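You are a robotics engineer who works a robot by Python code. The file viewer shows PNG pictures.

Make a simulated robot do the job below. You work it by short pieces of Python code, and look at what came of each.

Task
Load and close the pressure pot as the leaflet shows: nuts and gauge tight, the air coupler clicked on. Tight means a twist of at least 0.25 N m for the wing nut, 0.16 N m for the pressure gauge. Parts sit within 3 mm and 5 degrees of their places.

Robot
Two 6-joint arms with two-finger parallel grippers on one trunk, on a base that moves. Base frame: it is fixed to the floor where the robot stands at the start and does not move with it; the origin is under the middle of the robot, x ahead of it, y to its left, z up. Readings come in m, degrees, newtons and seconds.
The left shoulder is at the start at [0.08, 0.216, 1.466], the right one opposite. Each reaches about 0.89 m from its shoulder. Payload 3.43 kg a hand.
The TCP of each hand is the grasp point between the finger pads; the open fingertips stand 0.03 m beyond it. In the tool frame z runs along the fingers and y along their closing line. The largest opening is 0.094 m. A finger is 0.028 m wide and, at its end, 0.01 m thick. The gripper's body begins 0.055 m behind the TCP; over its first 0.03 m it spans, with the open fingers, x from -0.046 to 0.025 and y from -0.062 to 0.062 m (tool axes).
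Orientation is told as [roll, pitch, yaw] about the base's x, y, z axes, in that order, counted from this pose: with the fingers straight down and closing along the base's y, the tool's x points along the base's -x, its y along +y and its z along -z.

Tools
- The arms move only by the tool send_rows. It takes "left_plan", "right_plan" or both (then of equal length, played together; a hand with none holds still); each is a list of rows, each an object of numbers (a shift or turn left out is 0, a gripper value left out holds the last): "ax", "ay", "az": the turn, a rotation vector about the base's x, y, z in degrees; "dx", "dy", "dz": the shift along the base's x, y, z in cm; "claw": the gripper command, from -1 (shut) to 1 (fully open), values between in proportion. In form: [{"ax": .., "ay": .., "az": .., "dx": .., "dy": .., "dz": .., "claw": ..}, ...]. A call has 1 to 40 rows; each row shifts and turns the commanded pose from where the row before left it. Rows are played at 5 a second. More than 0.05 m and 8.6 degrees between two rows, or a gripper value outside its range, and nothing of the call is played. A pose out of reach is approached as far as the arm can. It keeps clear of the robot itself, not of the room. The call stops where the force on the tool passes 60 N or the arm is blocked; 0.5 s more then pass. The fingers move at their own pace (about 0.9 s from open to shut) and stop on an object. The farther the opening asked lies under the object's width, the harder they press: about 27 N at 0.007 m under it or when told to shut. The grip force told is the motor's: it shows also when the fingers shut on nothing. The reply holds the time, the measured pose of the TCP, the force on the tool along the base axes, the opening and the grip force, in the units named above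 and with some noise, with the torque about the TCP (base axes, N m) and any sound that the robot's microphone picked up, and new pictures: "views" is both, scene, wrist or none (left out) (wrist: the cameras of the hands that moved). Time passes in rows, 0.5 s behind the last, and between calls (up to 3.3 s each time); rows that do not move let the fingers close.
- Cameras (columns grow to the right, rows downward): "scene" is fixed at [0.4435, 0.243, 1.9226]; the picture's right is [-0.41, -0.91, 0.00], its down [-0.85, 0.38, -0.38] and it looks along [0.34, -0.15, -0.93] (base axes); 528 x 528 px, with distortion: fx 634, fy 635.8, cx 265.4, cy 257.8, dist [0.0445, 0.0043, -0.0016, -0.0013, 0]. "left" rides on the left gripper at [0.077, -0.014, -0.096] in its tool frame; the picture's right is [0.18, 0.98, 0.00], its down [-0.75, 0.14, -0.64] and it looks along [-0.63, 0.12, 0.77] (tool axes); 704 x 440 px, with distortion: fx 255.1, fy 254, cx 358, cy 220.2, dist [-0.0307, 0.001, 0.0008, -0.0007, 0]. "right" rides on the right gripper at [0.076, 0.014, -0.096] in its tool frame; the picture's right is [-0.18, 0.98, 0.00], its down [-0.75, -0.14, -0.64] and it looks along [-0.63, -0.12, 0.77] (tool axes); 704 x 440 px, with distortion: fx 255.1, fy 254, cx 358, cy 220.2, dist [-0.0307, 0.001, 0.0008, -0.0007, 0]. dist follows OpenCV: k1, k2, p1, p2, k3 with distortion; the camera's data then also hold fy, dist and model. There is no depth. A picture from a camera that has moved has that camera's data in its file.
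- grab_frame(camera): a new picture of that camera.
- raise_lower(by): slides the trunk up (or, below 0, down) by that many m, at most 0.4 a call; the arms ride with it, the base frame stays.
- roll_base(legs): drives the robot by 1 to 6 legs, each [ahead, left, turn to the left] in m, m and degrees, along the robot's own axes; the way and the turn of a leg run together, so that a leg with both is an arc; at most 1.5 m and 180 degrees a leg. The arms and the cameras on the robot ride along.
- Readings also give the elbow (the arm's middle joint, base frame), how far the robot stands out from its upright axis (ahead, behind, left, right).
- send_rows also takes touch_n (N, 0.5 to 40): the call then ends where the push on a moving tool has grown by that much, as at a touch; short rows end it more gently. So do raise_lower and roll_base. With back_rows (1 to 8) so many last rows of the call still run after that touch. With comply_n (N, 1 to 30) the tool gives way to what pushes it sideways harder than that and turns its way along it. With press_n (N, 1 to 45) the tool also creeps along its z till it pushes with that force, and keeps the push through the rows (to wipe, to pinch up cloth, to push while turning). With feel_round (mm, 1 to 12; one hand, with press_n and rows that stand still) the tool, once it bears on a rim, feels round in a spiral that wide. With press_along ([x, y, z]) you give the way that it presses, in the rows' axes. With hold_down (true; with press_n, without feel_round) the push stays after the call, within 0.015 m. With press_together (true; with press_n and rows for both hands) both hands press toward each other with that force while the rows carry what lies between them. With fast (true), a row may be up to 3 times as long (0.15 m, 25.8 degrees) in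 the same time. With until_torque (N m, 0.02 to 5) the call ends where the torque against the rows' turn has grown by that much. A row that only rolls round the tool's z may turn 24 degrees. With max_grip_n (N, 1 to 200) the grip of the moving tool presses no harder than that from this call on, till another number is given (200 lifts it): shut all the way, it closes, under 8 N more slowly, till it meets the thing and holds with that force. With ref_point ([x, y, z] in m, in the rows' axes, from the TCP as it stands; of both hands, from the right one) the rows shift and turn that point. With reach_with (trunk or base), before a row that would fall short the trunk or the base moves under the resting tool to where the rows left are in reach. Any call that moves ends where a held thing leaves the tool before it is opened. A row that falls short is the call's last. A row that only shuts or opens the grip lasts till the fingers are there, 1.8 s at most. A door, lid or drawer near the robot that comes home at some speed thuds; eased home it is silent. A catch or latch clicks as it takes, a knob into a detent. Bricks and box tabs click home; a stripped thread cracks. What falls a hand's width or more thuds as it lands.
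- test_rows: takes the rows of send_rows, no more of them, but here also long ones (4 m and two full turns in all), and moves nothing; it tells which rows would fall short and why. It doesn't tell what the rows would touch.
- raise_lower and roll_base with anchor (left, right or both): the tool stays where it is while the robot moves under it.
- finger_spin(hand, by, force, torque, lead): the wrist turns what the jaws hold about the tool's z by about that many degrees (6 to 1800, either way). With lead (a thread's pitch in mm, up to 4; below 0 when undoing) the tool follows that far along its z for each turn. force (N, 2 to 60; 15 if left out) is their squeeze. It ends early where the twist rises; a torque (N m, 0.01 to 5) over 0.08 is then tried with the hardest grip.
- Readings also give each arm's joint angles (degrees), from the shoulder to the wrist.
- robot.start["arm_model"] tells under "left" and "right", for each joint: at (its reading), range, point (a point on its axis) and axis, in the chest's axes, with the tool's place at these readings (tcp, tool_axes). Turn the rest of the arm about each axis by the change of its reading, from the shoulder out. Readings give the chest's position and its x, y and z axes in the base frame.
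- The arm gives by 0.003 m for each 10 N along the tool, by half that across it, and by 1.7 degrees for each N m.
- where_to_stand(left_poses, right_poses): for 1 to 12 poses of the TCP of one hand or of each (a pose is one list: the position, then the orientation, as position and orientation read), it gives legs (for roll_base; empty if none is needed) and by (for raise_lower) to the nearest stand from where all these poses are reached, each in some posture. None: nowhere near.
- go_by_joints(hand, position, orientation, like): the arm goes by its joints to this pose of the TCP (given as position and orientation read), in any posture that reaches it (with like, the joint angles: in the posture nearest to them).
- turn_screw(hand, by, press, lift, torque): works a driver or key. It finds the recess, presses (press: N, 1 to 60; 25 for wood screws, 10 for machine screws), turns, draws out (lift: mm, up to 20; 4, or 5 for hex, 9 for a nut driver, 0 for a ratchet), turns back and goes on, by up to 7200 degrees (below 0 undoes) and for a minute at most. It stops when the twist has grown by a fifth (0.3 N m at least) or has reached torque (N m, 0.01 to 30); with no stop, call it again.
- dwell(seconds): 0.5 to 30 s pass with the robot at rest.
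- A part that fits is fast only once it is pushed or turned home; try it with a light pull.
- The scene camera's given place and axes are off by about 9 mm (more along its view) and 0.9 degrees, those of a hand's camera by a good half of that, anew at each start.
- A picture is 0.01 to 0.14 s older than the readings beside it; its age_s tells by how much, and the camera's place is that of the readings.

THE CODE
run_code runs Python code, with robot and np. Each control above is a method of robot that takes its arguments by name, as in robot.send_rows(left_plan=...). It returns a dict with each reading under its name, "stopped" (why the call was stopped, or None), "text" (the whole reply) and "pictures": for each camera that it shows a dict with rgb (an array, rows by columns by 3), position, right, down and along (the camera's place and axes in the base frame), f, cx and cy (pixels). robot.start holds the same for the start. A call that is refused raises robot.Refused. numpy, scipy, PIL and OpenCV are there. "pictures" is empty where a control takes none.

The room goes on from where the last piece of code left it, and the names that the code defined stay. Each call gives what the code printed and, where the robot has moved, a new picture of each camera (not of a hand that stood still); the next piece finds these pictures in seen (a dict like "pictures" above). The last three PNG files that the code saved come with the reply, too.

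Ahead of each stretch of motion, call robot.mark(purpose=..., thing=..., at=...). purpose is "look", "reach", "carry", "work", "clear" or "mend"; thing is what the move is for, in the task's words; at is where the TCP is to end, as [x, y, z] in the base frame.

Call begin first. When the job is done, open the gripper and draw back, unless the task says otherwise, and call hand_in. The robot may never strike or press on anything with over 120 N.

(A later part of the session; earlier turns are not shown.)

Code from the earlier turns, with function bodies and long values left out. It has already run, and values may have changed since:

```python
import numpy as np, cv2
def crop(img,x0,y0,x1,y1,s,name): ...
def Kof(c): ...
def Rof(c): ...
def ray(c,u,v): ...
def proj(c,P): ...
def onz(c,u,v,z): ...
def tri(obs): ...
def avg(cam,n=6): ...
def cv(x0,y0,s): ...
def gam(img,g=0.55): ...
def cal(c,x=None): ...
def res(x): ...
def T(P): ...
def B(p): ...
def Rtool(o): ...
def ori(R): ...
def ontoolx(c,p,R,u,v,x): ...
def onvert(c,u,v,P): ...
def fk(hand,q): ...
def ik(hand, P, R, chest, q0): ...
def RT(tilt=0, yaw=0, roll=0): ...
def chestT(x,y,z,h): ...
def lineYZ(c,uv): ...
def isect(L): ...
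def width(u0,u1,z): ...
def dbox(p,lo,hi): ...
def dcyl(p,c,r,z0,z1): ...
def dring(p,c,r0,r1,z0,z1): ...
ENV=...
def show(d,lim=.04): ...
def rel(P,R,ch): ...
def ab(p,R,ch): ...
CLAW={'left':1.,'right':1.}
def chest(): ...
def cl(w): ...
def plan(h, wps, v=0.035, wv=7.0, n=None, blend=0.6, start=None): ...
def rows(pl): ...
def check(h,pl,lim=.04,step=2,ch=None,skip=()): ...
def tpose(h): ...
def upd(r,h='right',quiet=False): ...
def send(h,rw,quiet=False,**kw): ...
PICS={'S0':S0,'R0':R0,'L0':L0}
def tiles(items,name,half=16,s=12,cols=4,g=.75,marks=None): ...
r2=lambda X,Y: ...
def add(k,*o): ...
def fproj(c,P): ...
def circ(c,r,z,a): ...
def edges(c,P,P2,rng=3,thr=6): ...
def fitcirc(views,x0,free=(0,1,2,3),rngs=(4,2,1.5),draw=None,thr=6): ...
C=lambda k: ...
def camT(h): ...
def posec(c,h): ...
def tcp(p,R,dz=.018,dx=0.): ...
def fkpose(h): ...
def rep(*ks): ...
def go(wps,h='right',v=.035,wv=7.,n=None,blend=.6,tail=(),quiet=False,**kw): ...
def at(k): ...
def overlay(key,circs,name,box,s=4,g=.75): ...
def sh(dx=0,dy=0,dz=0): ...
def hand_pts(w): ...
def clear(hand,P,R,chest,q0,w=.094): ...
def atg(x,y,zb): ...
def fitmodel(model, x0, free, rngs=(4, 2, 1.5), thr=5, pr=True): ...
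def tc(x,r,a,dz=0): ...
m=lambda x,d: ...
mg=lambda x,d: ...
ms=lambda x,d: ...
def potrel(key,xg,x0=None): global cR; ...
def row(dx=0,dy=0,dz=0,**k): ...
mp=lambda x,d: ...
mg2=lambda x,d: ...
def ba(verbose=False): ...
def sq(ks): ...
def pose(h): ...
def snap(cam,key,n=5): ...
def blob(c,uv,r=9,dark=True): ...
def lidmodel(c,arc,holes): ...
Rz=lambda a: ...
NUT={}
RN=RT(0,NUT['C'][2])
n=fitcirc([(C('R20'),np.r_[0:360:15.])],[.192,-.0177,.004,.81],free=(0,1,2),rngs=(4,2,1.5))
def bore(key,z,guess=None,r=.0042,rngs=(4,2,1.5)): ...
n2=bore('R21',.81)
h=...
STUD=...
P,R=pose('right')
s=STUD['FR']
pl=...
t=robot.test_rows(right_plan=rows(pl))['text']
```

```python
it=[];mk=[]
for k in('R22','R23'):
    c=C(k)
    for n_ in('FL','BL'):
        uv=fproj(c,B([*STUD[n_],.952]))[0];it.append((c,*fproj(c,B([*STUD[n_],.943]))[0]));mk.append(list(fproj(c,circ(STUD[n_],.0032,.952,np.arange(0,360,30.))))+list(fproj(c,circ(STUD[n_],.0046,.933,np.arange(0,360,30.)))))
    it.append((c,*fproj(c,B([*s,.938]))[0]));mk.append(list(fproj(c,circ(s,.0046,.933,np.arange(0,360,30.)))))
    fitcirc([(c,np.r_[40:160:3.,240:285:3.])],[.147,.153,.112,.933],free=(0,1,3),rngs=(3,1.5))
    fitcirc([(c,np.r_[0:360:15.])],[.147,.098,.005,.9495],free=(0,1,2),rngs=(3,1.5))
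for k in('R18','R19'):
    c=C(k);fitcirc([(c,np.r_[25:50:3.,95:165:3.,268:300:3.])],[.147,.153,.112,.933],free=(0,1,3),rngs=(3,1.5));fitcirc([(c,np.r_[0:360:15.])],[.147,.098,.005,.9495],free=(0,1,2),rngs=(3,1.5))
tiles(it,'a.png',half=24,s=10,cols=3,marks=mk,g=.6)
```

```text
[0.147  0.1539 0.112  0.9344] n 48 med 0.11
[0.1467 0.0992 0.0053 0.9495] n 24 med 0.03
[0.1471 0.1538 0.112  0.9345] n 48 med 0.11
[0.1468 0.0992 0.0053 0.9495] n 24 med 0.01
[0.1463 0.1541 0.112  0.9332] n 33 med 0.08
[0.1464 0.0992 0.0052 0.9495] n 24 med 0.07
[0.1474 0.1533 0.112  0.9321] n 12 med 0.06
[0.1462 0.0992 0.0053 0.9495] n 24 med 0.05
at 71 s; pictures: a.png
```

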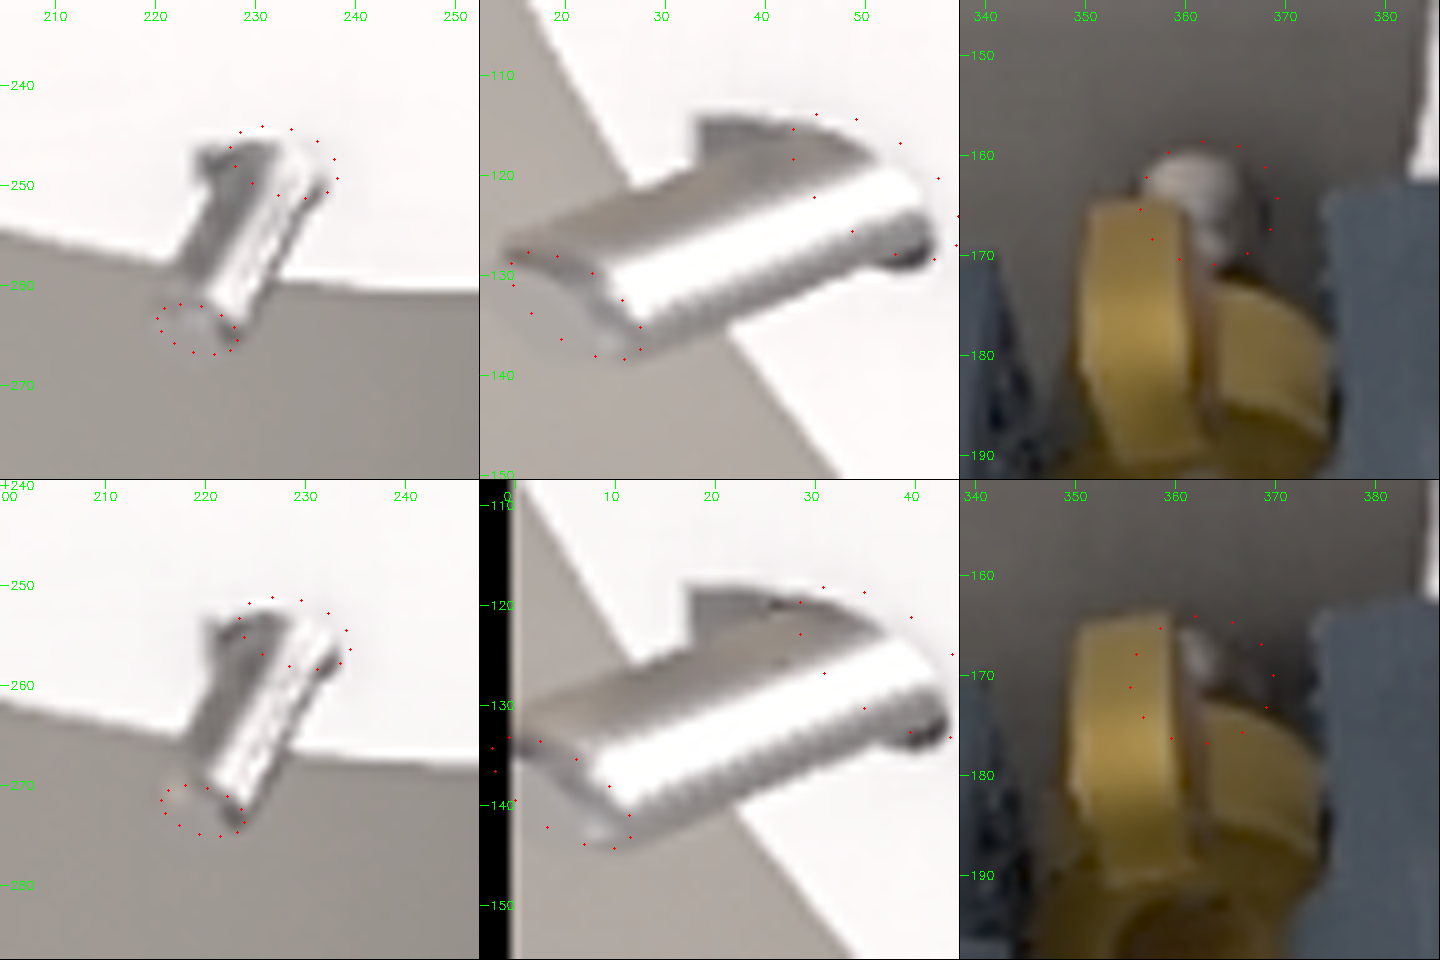

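```python
robot.mark(purpose='work',thing='wing nut',at=B([*s,.966]).tolist())
r=send('right',[dict(az=-15)]*12,press_n=4,until_torque=.15)
print(r['text'][-500:])
snap('right','R24');snap('left','L24')
overlay('R24',[[*s,.0046,.934],[*s,.0033,.952]],'a.png',(280,100,450,250),7)
```

```text
t 73.5 stop: None [0.0774 0.0836 0.9703] [  0.2  -0.1 -25.1] F [-2.1, -1.7, 3.4] M [-0.12, 0.05, 0.04] w 0.0169 27.2 {"right joints allow a turn about the tool's z of": [90.0, -250.0]}
e: [-0.12, 0.05, 0.04]
right_grip_width: 0.0169
right_finger_force: 27.2
right_joint angles: [-23.5, 11.3, 0.0, 95.8, -0.1, -106.9, 80.7]
right_elbow: [0.4164, 0.0357, 1.1176]
right joints allow a turn about the tool's z of: [90.0, -250.0]
trunk travel left (down, up): [-0.797, 0.043]
robot x, y, heading: [0.2169, 0.1809, 9.5]
stands out: [0.521, 0.404, 0.354, 0.342]
chest position: [0.212, 0.1805, 1.4649]
chest axes: [[0.9865, 0.1636, 0.0002], [-0.1636, 0.9865, 0.0004], [-0.0001, -0.0005, 1.0]]
at 74 s; pictures: scene, right, a.png
```

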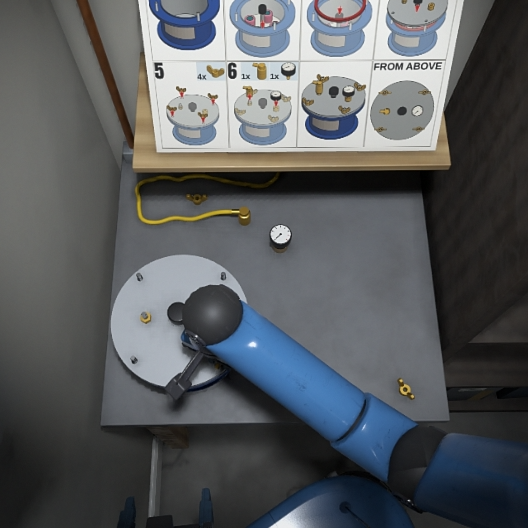

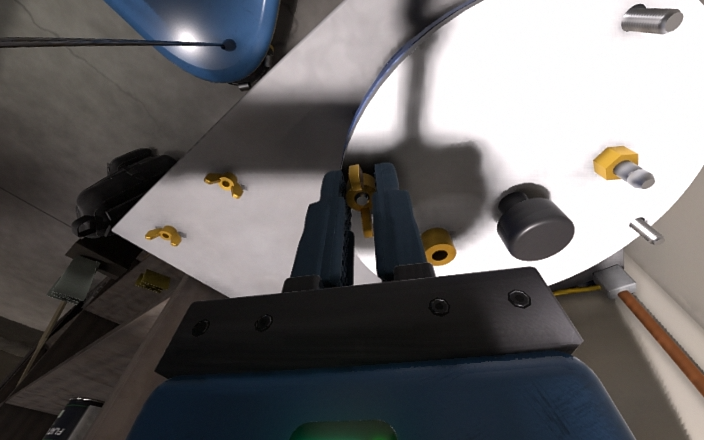

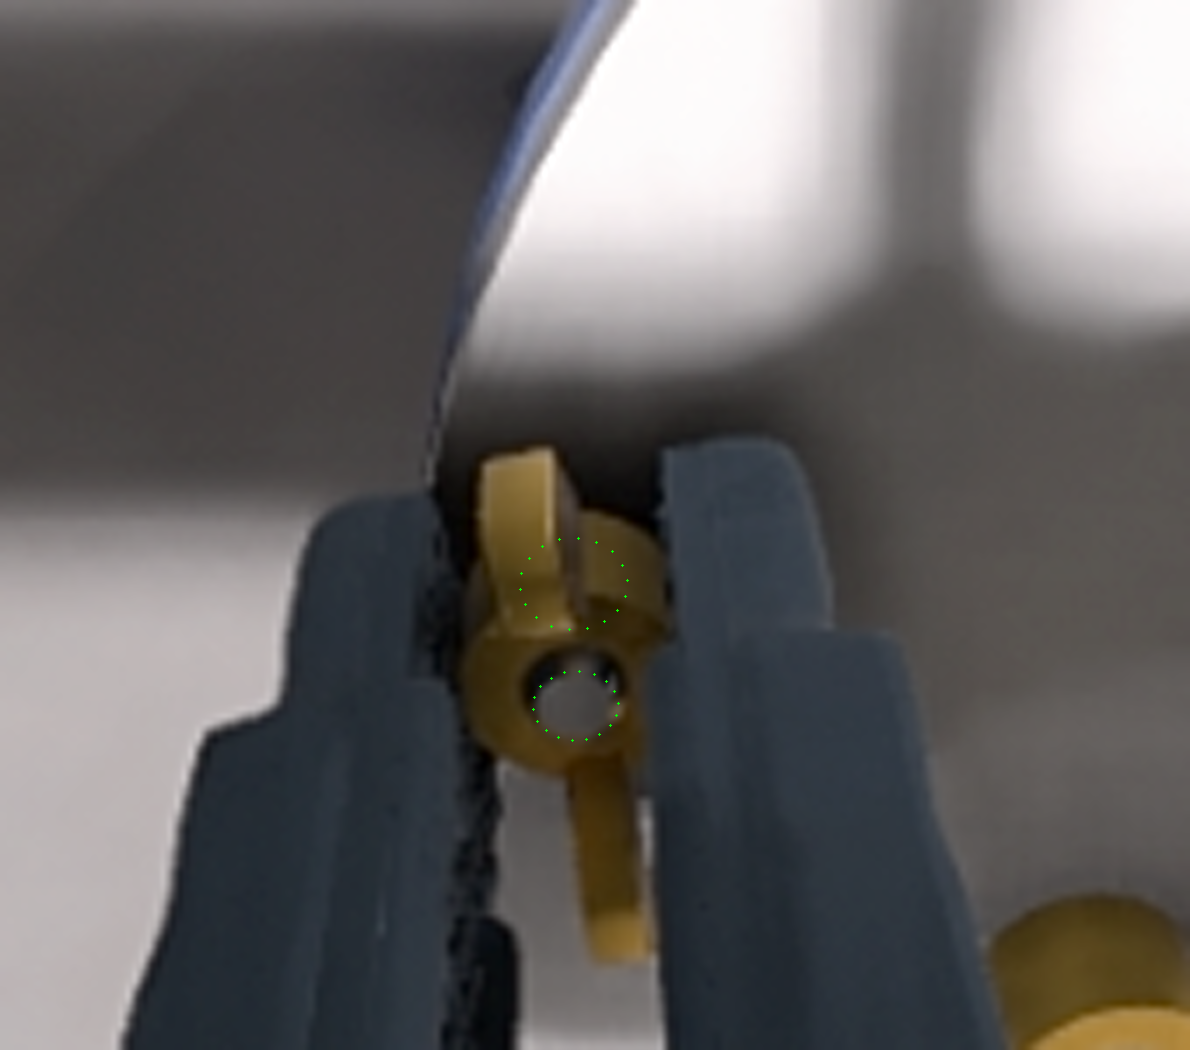

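```python
c=C('R24');q=cv(280,100,7);print('wing tip',ontoolx(c,c['tcp'],c['Rt'],*q(622,962),-.02), T(onz(c,*q(622,962),.960))-[*s,0], T(onz(c,*q(517,452),.953))-[*s,0])
CNT=[100]
def nutstate(s,zg,save=True):
    CNT[0]+=1;k='R%d'%CNT[0];c=snap('right',k,4);cc=C(k);yaw=tpose('right')[1][2]
    def m(x,d): return [(cc,circ(x,.0032,.952,yaw+np.r_[-100:101:20.]+d*4)),(cc,circ(x,.009,x[2],yaw+np.r_[25:75:8.,-100:-24:8.,125:160:8.]+d*2))]
    x=fitmodel(m,[*s,zg],range(3),rngs=(3,2,1.2),thr=2,pr=False)
    print(k,'stud-tcp mm',((x[:2]-T(c['tcp']+c['Rt']@[0,0,.022])[:2])*1000).round(1),'hub top',x[2].round(4),'tcp z',c['tcp'][2].round(4))
    if save: overlay(k,[[x[0],x[1],.0032,.952],[x[0],x[1],.009,x[2]]],'a.png',(315,140,410,250),8,g=.6)
    return x
x=nutstate(s,.951)
def back(dz=0.,dx=0.,dy=0.,ang=180.,w=.052,n=8): return [dict(claw=cl(w))]+[row(dx/n,dy/n,dz/n,az=ang/n)]*n+[dict(claw=-1)]
```

```text
wing tip [-0.02        0.00008417  0.00978954] [ 0.01853016 -0.00842364  0.96      ] [-0.02074548  0.00955566  0.953     ]
R101 stud-tcp mm [ 0.1 -0.1] hub top 0.95 tcp z 0.9703
at 74 s; pictures: a.png
```

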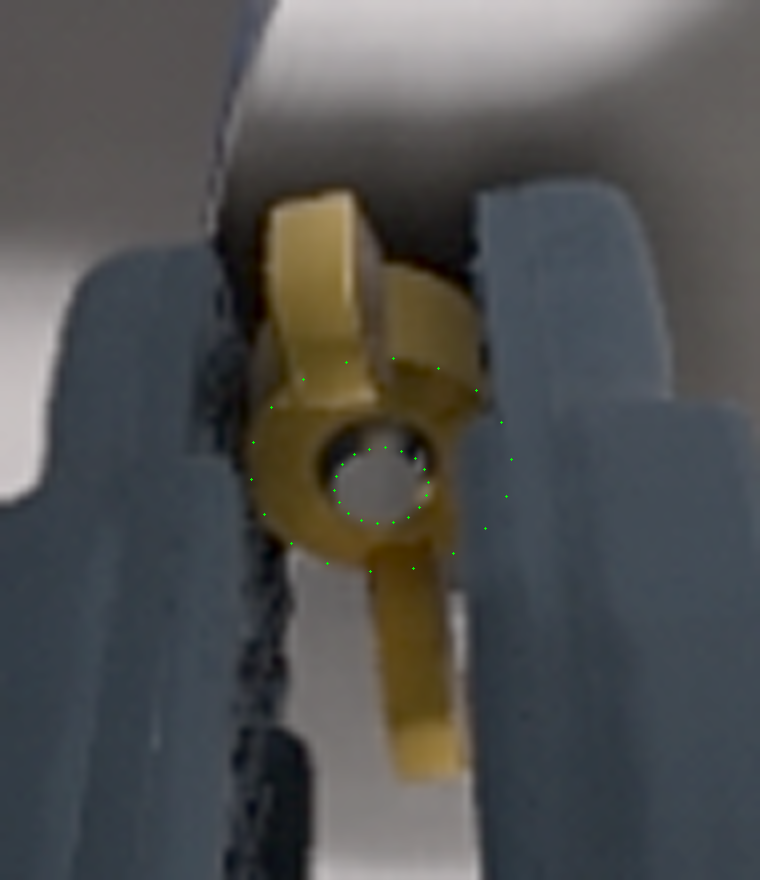

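```python
send('right',back(dz=.002))
x=nutstate(s,.95)
r=send('right',[dict(az=-20)]*9,press_n=3,until_torque=.12)
x=nutstate(s,x[2]-.0006)
```

```text
t 77.5 stop: None [0.0769 0.084  0.9699] [  0.1  -0.2 154.9] F [-1.0, -1.2, 1.0] M [-0.05, 0.07, -0.03] w 0.0169 27.2 {"right joints allow a turn about the tool's z of": [270.0, -70.0]}
R102 stud-tcp mm [0.3 0.2] hub top 0.9499 tcp z 0.9699
t 79.9 stop: None [0.0773 0.0838 0.9694] [ -0.   -0.2 -25.4] F [-1.9, -3.6, 3.3] M [-0.03, 0.02, 0.05] w 0.0169 26.9 {"right joints allow a turn about the tool's z of": [90.0, -250.0]}
R103 stud-tcp mm [-0.2 -0.3] hub top 0.9492 tcp z 0.9694
at 80 s; pictures: scene, a.png
```

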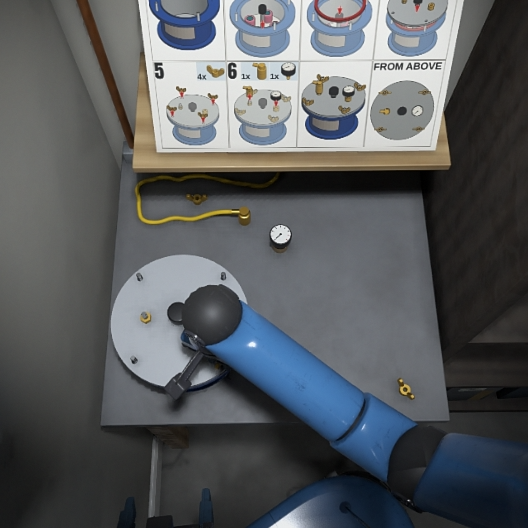

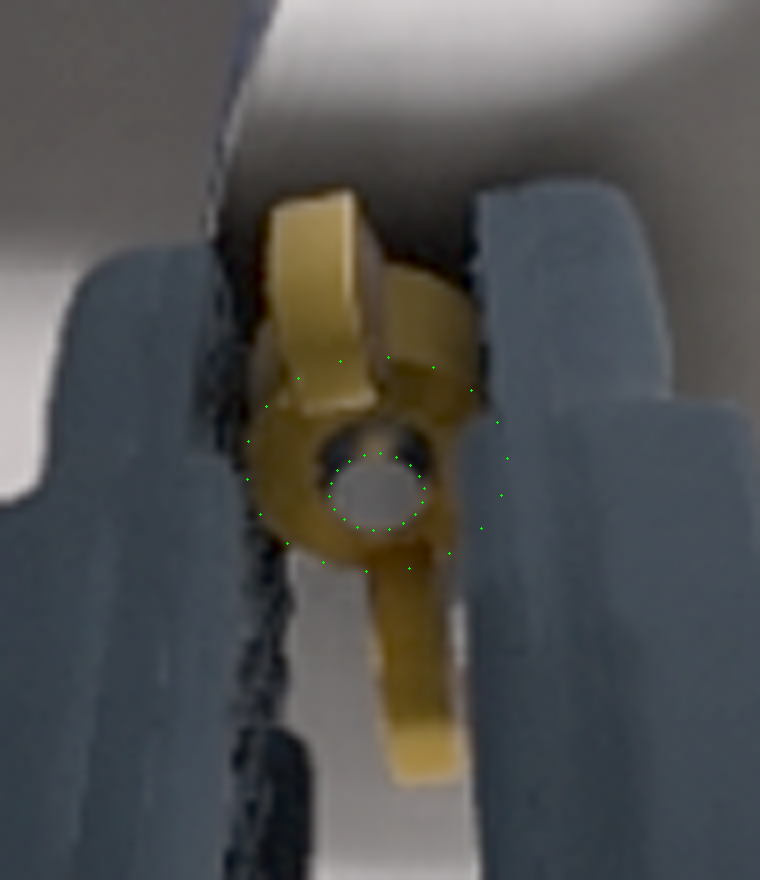

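```python
def turn(ang=180.,step=20.,pitch=.00125):
    n=int(round(ang/step));return [row(dz=-pitch*ang/360/n,az=-ang/n)]*n
def brief(r): print('t',r['t'],*tpose('right'),'F',r['right_ft_force'],'M',r['right_wrist_torque'],'w',r['right_grip_width'],r['right_finger_force'],'|',r['stopped'],[(k,v) for k,v in r.items() if 'sound' in k or 'hear' in k])
for i in range(4):
    rw=back(dz=.0035,dx=-.0001,dy=-.0004) if i==0 else back()
    r=send('right',rw+turn(),quiet=True,until_torque=.12,max_grip_n=13);brief(r)
    x=nutstate(s,x[2]-.0006)
    if r['stopped']: print(r['text']);break
```

```text
t 86.8 [0.0773 0.0839 0.9709] [ -0.    0.  -25.3] F [-1.1, -1.9, 0.6] M [-0.09, 0.06, 0.05] w 0.0164 12.6 | None []
R104 stud-tcp mm [-0.3 -0.1] hub top 0.9491 tcp z 0.9709
t 93.4 [0.0781 0.0833 0.9706] [ -0.2  -0.2 -25.1] F [1.4, -3.1, 0.7] M [-0.07, -0.02, 0.05] w 0.0163 13.0 | None []
R105 stud-tcp mm [-0.6 -0.1] hub top 0.9482 tcp z 0.9706
t 101.0 [0.077  0.0834 0.9687] [  0.1   0.  -25.1] F [-1.7, -0.4, 0.7] M [0.01, 0.01, 0.01] w 0.0163 13.1 | None []
R106 stud-tcp mm [ 0.3 -0.5] hub top 0.9475 tcp z 0.9687
t 107.6 [0.0776 0.0829 0.9677] [  0.1  -0.2 -25.2] F [-0.2, -0.7, 0.0] M [-0.02, -0.02, 0.05] w 0.0163 13.1 | None []
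R107 stud-tcp mm [-0.2 -0.3] hub top 0.9468 tcp z 0.9677
at 108 s; pictures: scene, a.png
```

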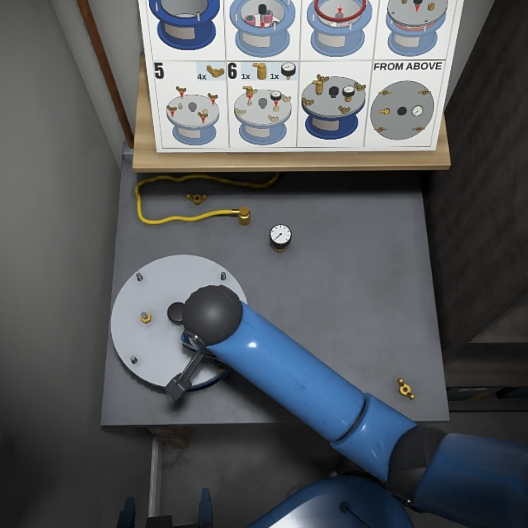

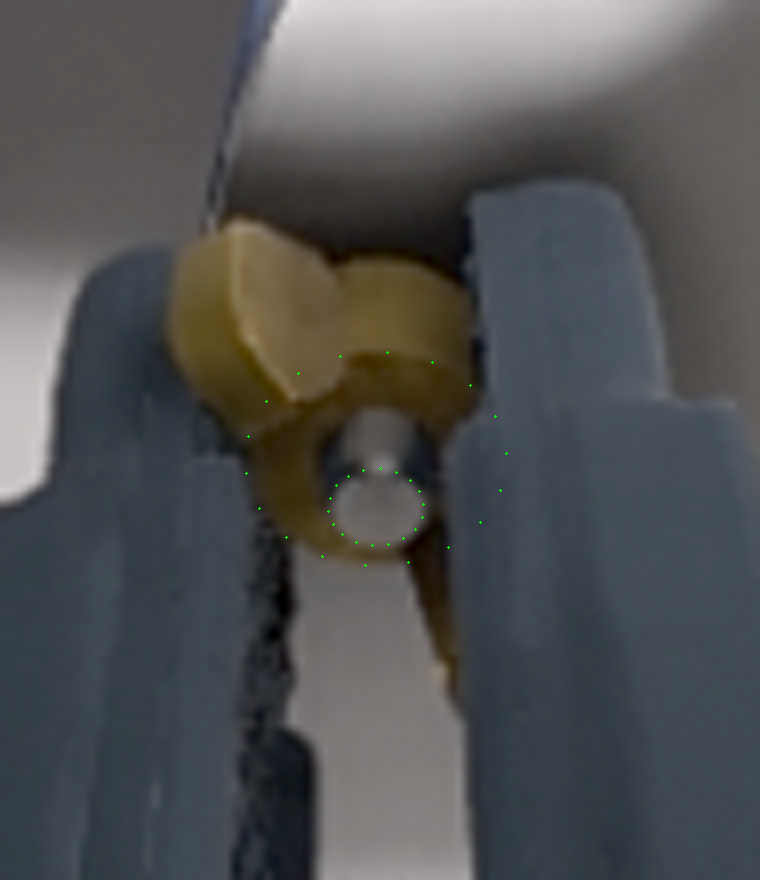

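```python
for i in range(6):
    r=send('right',back()+turn(step=20 if x[2]>.946 else 10),quiet=True,until_torque=.1);brief(r)
    x=nutstate(s,x[2]-.0006)
    if r['stopped']: print(r['text']);break
```

```text
t 114.3 [0.0772 0.0833 0.9673] [ -0.1  -0.  -25.2] F [-0.2, -0.7, 0.4] M [0.01, 0.03, 0.06] w 0.0163 13.1 | None []
R108 stud-tcp mm [-0.  -0.5] hub top 0.9461 tcp z 0.9673
t 121.2 [0.0767 0.0831 0.966 ] [ -0.1  -0.2 -25.1] F [-0.8, -1.6, 1.2] M [0.02, -0.07, 0.01] w 0.0164 10.8 | None []
R109 stud-tcp mm [ 0.3 -0.3] hub top 0.9458 tcp z 0.966
t 130.0 [0.0771 0.0826 0.9654] [0.1 0.1 4.3] F [-1.1, -0.5, 0.2] M [-0.05, -0.03, -0.05] w 0.0161 13.1 | stopped in row 26 (right hand): the torque grew by the amount asked; the commanded pose is now the measured one []
R110 stud-tcp mm [ 0.5 -0.2] hub top 0.9436 tcp z 0.9654
t: 130.0
left_position: [0.497, 0.3585, 0.9899]
left_orientation: [0.1, -38.0, -17.5]
left_ft_force: [-0.1, -0.5, -0.9]
left_wrist_torque: [0.03, 0.01, -0.01]
left_grip_width: 0.0942
left_finger_force: 0.1
left_joint angles: [-13.6, -38.6, 0.0, 134.0, 9.4, -58.5, -15.5]
left_elbow: [0.0581, 0.4211, 1.1596]
right_position: [0.6811, 0.2079, 0.9656]
right_orientation: [0.1, 0.1, -18.4]
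right_ft_force: [-1.1, -0.5, 0.2]
right_wrist_torque: [-0.05, -0.03, -0.05]
right_grip_width: 0.0161
right_finger_force: 13.1
right_joint angles: [-23.3, 11.2, 0.0, 94.9, 0.2, -106.2, 51.1]
right_elbow: [0.414, 0.0398, 1.1186]
right joints allow a turn about the tool's z of: [120.0, -220.0]
trunk travel left (down, up): [-0.797, 0.043]
robot x, y, heading: [0.2169, 0.181, 9.5]
stands out: [0.518, 0.404, 0.354, 0.342]
chest position: [0.2114, 0.18, 1.4657]
chest axes: [[0.9865, 0.1636, 0.0001], [-0.1636, 0.9865, 0.0], [-0.0001, 0.0, 1.0]]
stopped in row 26 (right hand): the torque grew by the amount asked; the commanded pose is now the measured one
at 130 s; pictures: scene, right, a.png
```

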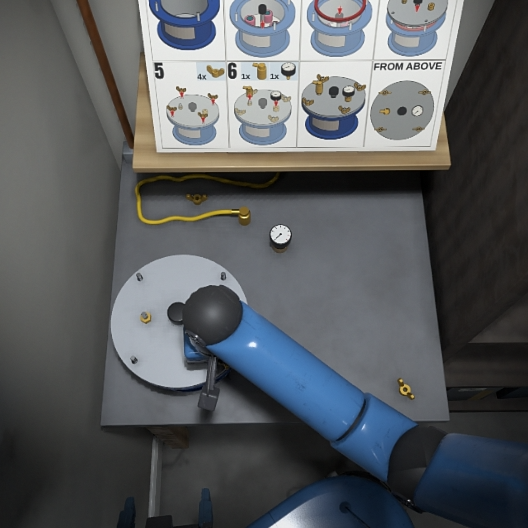

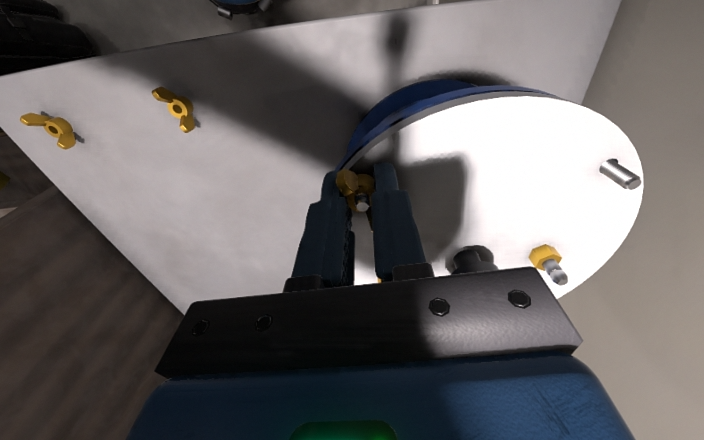

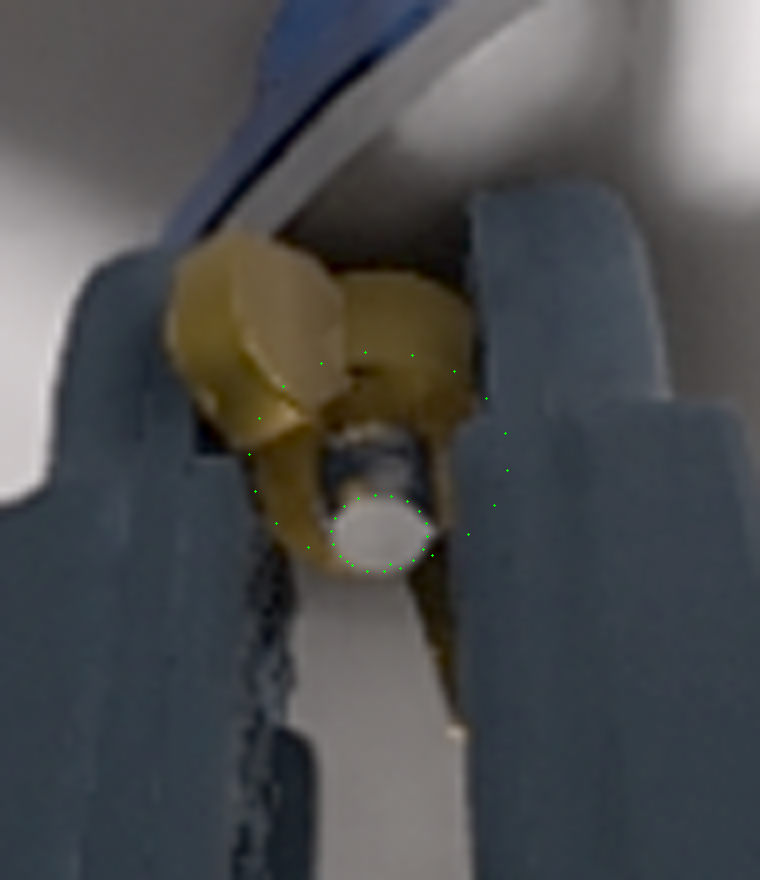

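```python
r=send('right',[dict(claw=-1)],quiet=True,max_grip_n=200);brief(r)
Mz=r['right_wrist_torque'][2]
for i in range(6):
    r=send('right',[dict(az=-2)]*3,quiet=True,until_torque=float(max(.36-max(Mz,0),.1)));brief(r);Mz=r['right_wrist_torque'][2]
    if r['stopped'] or Mz>.32: break
x=nutstate(s,.945)
```

```text
t 130.7 [0.0776 0.0829 0.9655] [0.1 0.1 4.7] F [0.1, -1.1, 0.4] M [0.02, -0.01, 0.07] w 0.0161 26.7 | None []
t 131.6 [0.0774 0.083  0.9652] [ 0.1  0.2 -1.2] F [0.2, -0.3, 0.2] M [-0.01, -0.02, 0.14] w 0.016 26.4 | None []
t 132.4 [0.0775 0.0829 0.9653] [ 0.   0.1 -7. ] F [-0.5, 1.0, 0.1] M [-0.08, 0.0, 0.14] w 0.016 27.2 | None []
t 133.2 [0.0773 0.083  0.9655] [ -0.    0.2 -13. ] F [-0.2, -1.2, 0.4] M [0.04, -0.01, 0.2] w 0.016 26.6 | None []
t 134.0 [0.0775 0.0828 0.9654] [  0.1   0.2 -18.9] F [-0.7, -0.3, 0.9] M [0.05, -0.06, 0.28] w 0.016 27.2 | None []
t 135.0 [0.0773 0.083  0.9652] [  0.    0.2 -24.9] F [1.2, -0.6, 0.3] M [-0.01, -0.01, 0.19] w 0.0161 27.0 | None []
t 136.0 [0.0778 0.083  0.9653] [  0.    0.2 -27.3] F [0.3, 1.1, 0.4] M [-0.01, 0.01, -0.01] w 0.0161 27.1 | stopped in row 2 (right hand): the torque grew by the amount asked; the commanded pose is now the measured one []
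R111 stud-tcp mm [-0.1 -0.5] hub top 0.9452 tcp z 0.9653
at 136 s; pictures: scene, right, a.png
```

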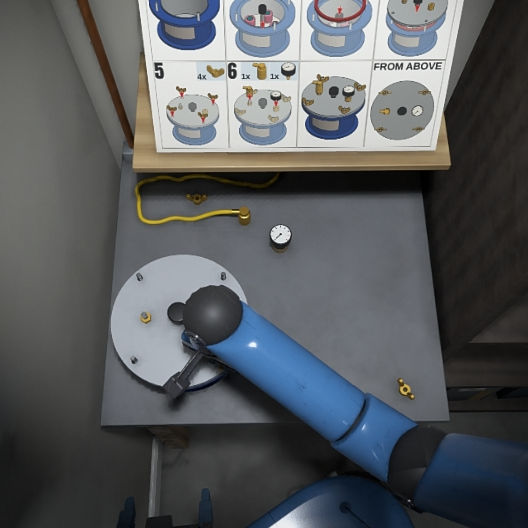

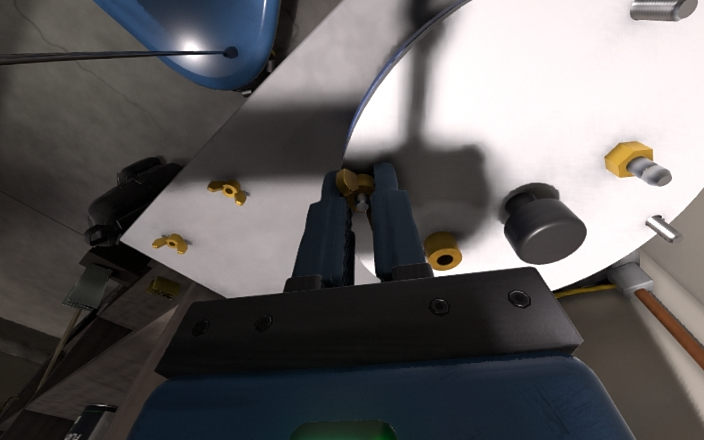

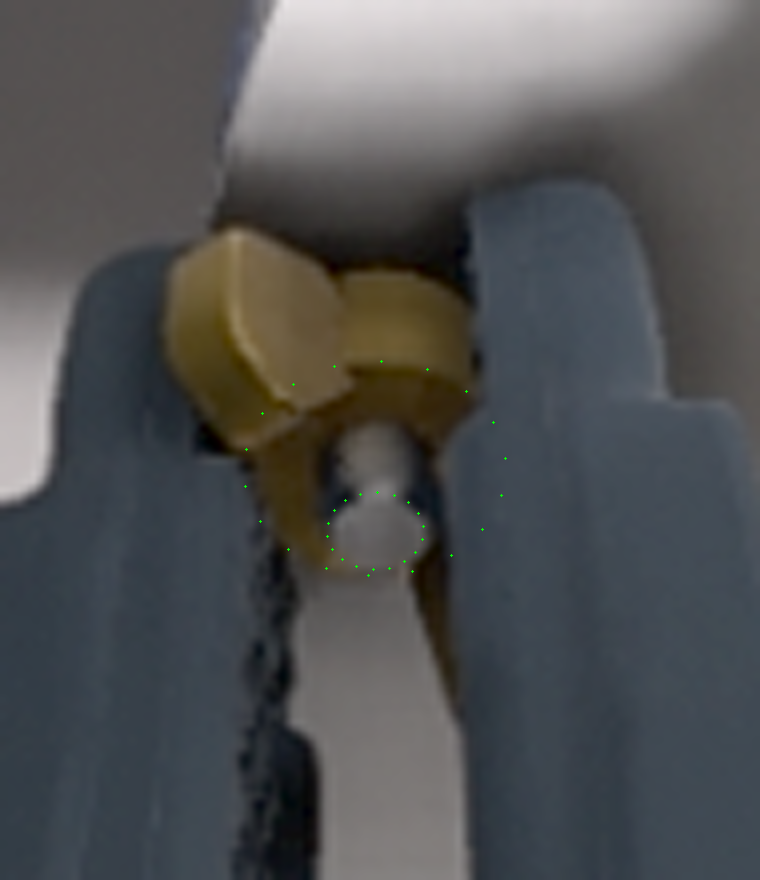

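```python
r=send('right',[dict(az=-1.5)]*12,quiet=True,until_torque=.36);brief(r);print(r['text'][-260:])
snap('scene','S25');snap('left','L25')
for k in('S20','S25'): fitcirc([(C(k),np.r_[-40:160:3.])],[.147,.153,.112,.934],free=(0,1),rngs=(2,1))
crop(gam(PICS['L25']['rgb'],.8),235,150,415,280,7,'c.png')
for z in(1.44,1.42,1.40):
    ch=chest();ch[2]=z
    for nm,p,R in(('BL',[*STUD['BL'],.966],RT(0,155)),('BL',[*STUD['BL'],.995],RT(0,155)),('BL',[*STUD['BL'],.966],RT(0,-25)),('BL',[*STUD['BL'],.966],RT(0,-60)),('B',[.049,-.09,.86],RT(0,17)),('A',[.051,-.232,.86],RT(0,32)),('mid',[.12,0,1.0],RT(0,60)),('FL',[*STUD['FL'],1.0],RT(0,155))):
        q,e,d,j=clear('right',B(p),R,ch,[-20,20,0,80,0,-100,0],.052);print(z,nm,q.round(),round(e,1),show(d))
```

```text
t 137.0 [0.0772 0.083  0.9653] [  0.    0.1 -28.8] F [-0.3, -0.7, 0.7] M [0.01, -0.04, -0.05] w 0.0161 26.8 | stopped in row 3 (right hand): the torque grew by the amount asked; the commanded pose is now the measured one []
21, 0.404, 0.354, 0.342]
chest position: [0.2115, 0.1801, 1.4656]
chest axes: [[0.9865, 0.1636, 0.0], [-0.1636, 0.9865, -0.0001], [0.0, 0.0001, 1.0]]
stopped in row 3 (right hand): the torque grew by the amount asked; the commanded pose is now the measured one
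[0.1476 0.1539 0.112  0.934 ] n 67 med 0.09
[0.1478 0.1539 0.112  0.934 ] n 67 med 0.08
1.44 BL [ -20.   51.    0.   33.    0.  -84. -103.] 0.0 {'shelf': 0.02, 'pot': 0.02, 'studs': 0.022, 'lid': 0.002}
1.44 BL [ -20.   49.    0.   42.    0.  -91. -103.] 0.0 {'shelf': 0.019, 'studs': 0.029, 'lid': 0.031}
1.44 BL [-20.  51.   0.  33.   0. -84.  77.] 0.0 {'wall': 0.023, 'pot': 0.02, 'studs': 0.022, 'lid': 0.002}
1.44 BL [-20.  51.   0.  33.   0. -84. 112.] 0.0 {'wall': -0.009, 'pot': 0.02, 'studs': 0.022, 'lid': 0.002}
1.44 B [ -7. -13.   0. 107.   0. -94.  23.] 0.0 {'table': 0.032}
1.44 A [ 23. -22.   0. 114.  -0. -92. -23.] 0.0 {'table': 0.032}
1.44 mid [ -11.    7.    0.  109.    0. -115.  -17.] 13.4 {}
1.44 FL [ -32.   33.    0.   73.    0. -106.  -91.] 0.0 {'studs': 0.032, 'lid': 0.036}
1.42 BL [ -20.   50.    0.   39.    0.  -89. -103.] 0.0 {'shelf': 0.02, 'pot': 0.02, 'studs': 0.022, 'lid': 0.002}
1.42 BL [ -20.   49.    0.   46.    0.  -95. -103.] 0.0 {'shelf': 0.019, 'studs': 0.029, 'lid': 0.031}
1.42 BL [-20.  50.   0.  39.   0. -89.  77.] 0.0 {'wall': 0.023, 'pot': 0.02, 'studs': 0.022, 'lid': 0.002}
1.42 BL [-20.  50.   0.  39.   0. -89. 112.] 0.0 {'wall': -0.009, 'pot': 0.02, 'studs': 0.022, 'lid': 0.002}
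1.42 B [ -7. -13.   0. 111.   0. -98.  23.] 0.0 {'table': 0.032}
1.42 A [ 23. -22.   0. 118.  -0. -96. -23.] 0.0 {'table': 0.032}
1.42 mid [ -11.    7.    0.  111.    0. -115.  -17.] 27.7 {}
1.42 FL [ -32.   33.    0.   75.    0. -109.  -91.] 0.0 {'studs': 0.032, 'lid': 0.036}
1.4 BL [ -20.   49.    0.   44.    0.  -93. -103.] 0.0 {'shelf': 0.02, 'pot': 0.02, 'studs': 0.022, 'lid': 0.002}
1.4 BL [ -20.   49.    0.   49.    0.  -98. -103.] 0.0 {'shelf': 0.019, 'studs': 0.029, 'lid': 0.031}
1.4 BL [-20.  49.   0.  44.   0. -93.  77.] 0.0 {'wall': 0.023, 'pot': 0.02, 'studs': 0.022, 'lid': 0.002}
1.4 BL [-20.  49.   0.  44.   0. -93. 112.] 0.0 {'wall': -0.009, 'pot': 0.02, 'studs': 0.022, 'lid': 0.002}
1.4 B [  -7.  -13.    0.  114.    0. -101.   23.] 0.0 {'table': 0.032}
1.4 A [ 23. -22.   0. 121.  -0. -99. -23.] 0.0 {'table': 0.032}
1.4 mid [ -11.    7.    0.  113.    0. -115.  -17.] 41.8 {}
1.4 FL [ -32.   34.    0.   78.    0. -112.  -91.] 0.0 {'studs': 0.032, 'lid': 0.036}
at 137 s; pictures: scene, c.png
```

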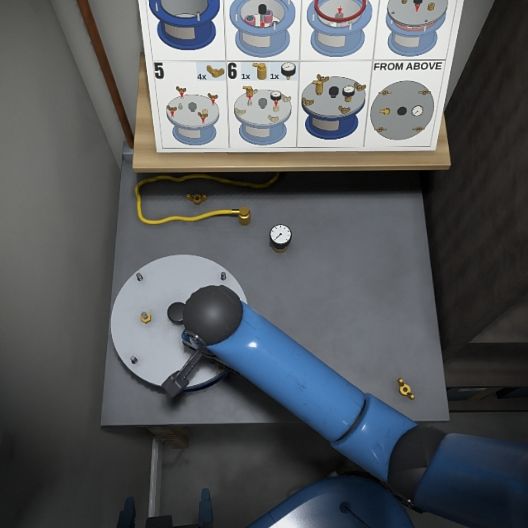

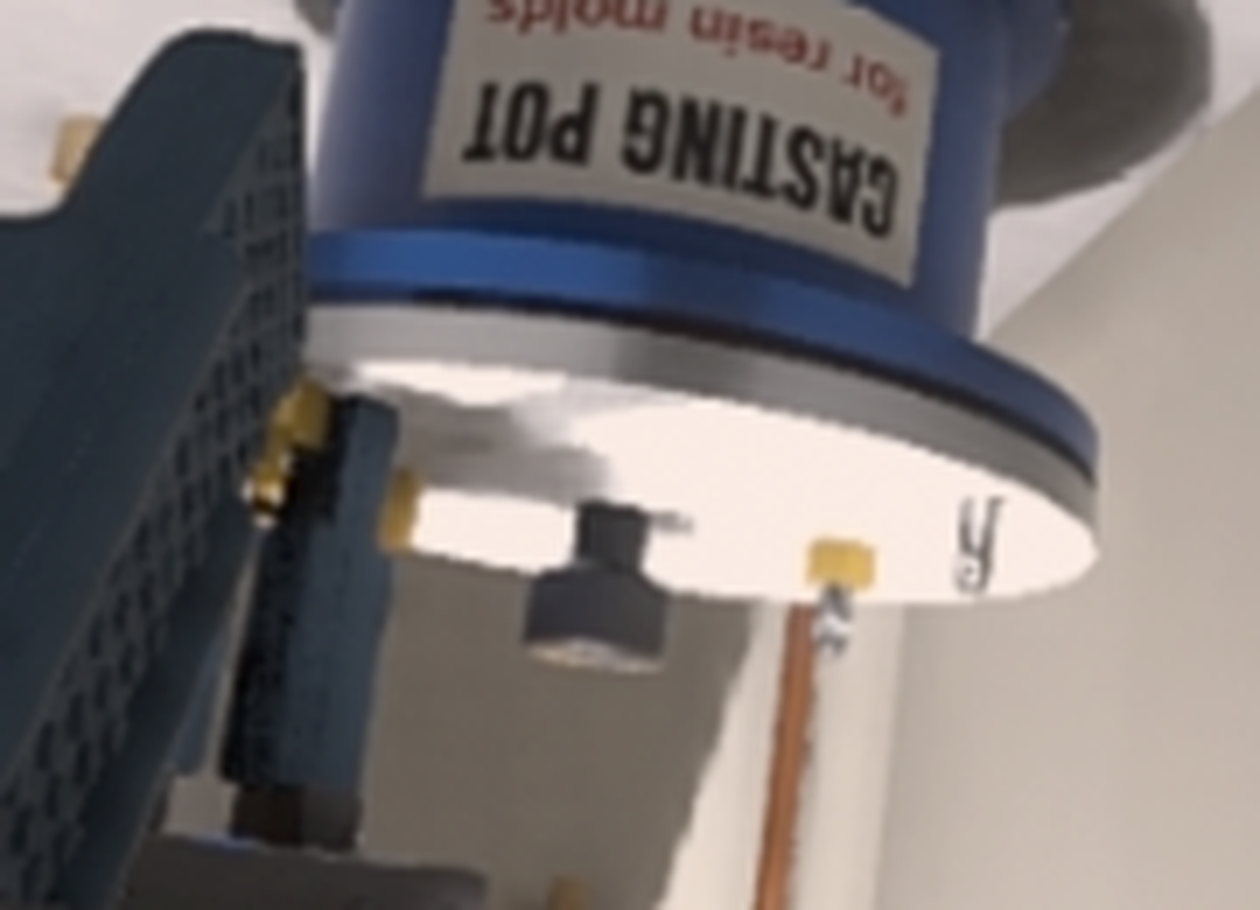

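```python
for p,R in(([*STUD['BL'],.966],RT(0,155)),([*STUD['BL'],.995],RT(0,155))):
    q,e,d,j=clear('right',B(p),R,chest(),[-20,20,0,80,0,-100,0],.052);print(q.round(),round(e,1),show(d))
def RY(psi,tilt=0,az=50): return RT(tilt,az,psi-az)
DONE=['FR']
ENV['nuts']=lambda p:np.min([dcyl(p,STUD[k],.022,.93,.957) for k in DONE],0)
P,R=pose('right');N=NUT['B'];CLAW['right']=cl(.038)
pl=plan('right',[(P+sh(dz=.036),R,None),(B([.058,-.02,.99]),RY(-5,9),None),(B([N[0],N[1]+.005,.92]),RY(12,2),None),(B([N[0],N[1],.862]),RY(N[2]),None)],blend=.45,v=.03)
check('right',pl,.03,1)
rw=[dict(claw=cl(.038))]+rows(pl);t=robot.test_rows(right_plan=rw)['text'];print(t)
if 'every row' in t:
    robot.mark(purpose='clear',thing='wing nut',at=(P+sh(dz=.036)).tolist());send('right',rw[:1],quiet=True)
    robot.mark(purpose='reach',thing='wing nut',at=B([N[0],N[1],.8325]).tolist());send('right',rw[1:])
    snap('right','R26');snap('scene','S26');n=bore('R26',.81,N)
    overlay('R26',[n],'a.png',(280,80,450,230),6);crop(gam(PICS['S26']['rgb']),100,240,270,410,6,'b.png')
```

```text
[ -20.   58.    0.   14.    0.  -72. -103.] 0.0 {'shelf': 0.02, 'pot': 0.02, 'studs': 0.022, 'lid': 0.002}
[ -20.   51.    0.   34.    0.  -85. -103.] 0.0 {'shelf': 0.019, 'studs': 0.029, 'lid': 0.031}
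0 [0.077 0.083 0.965] [ -23   11    0   95    0 -106   84] 0.0 {'pot': 0.019, 'studs': 0.015, 'lid': 0.002, 'nuts': -0.002}
1 [0.077 0.083 0.973] [ -23   11    0   96    0 -107   84] 0.0 {'pot': 0.026, 'studs': 0.015, 'lid': 0.009, 'nuts': -0.002}
2 [0.077 0.08  0.992] [ -23   12    0   99    0 -111   84] 0.0 {'studs': 0.019, 'lid': 0.028, 'nuts': 0.005}
3 [0.073 0.06  0.999] [ -22    8    0  105    0 -111   78] 0.0 {'studs': 0.019, 'nuts': 0.012}
4 [0.068 0.032 0.996] [ -20    3    0  111   -1 -109   69] 0.0 {'studs': 0.026, 'nuts': 0.01}
5 [0.062 0.004 0.993] [ -18   -3    0  116    0 -107   61] 0.0 {'nuts': 0.03}
6 [ 0.058 -0.022  0.985] [ -15   -8    0  120    0 -104   52] 0.0 {}
7 [ 0.055 -0.043  0.965] [ -13  -10    0  118    1 -102   44] 0.0 {}
8 [ 0.052 -0.064  0.943] [ -10  -12    0  116    1 -100   36] 0.0 {}
9 [ 0.05  -0.081  0.92 ] [ -8 -13   0 113   0 -98  29] 0.0 {}
10 [ 0.049 -0.087  0.892] [ -8 -13   0 109   0 -94  25] 0.0 {}
11 [ 0.049 -0.089  0.869] [ -7 -13   0 104   0 -91  23] 0.0 {}
12 [ 0.049 -0.09   0.862] [ -7 -13   0 103   0 -90  23] 0.0 {}
every row is in reach
t 140.2 stop: None [ 0.0485 -0.0907  0.8633] [-0.2  0.1 17. ] F [0.0, -0.7, -0.3] M [0.0, 0.02, -0.03] w 0.038 0.1 {"right joints allow a turn about the tool's z of": [150.0, -190.0]}
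[ 0.049  -0.0898  0.0043  0.81  ] n 24 med 0.02
in tool [-0.88  0.9  53.29]
at 140 s; pictures: scene, right, a.png, b.png
```

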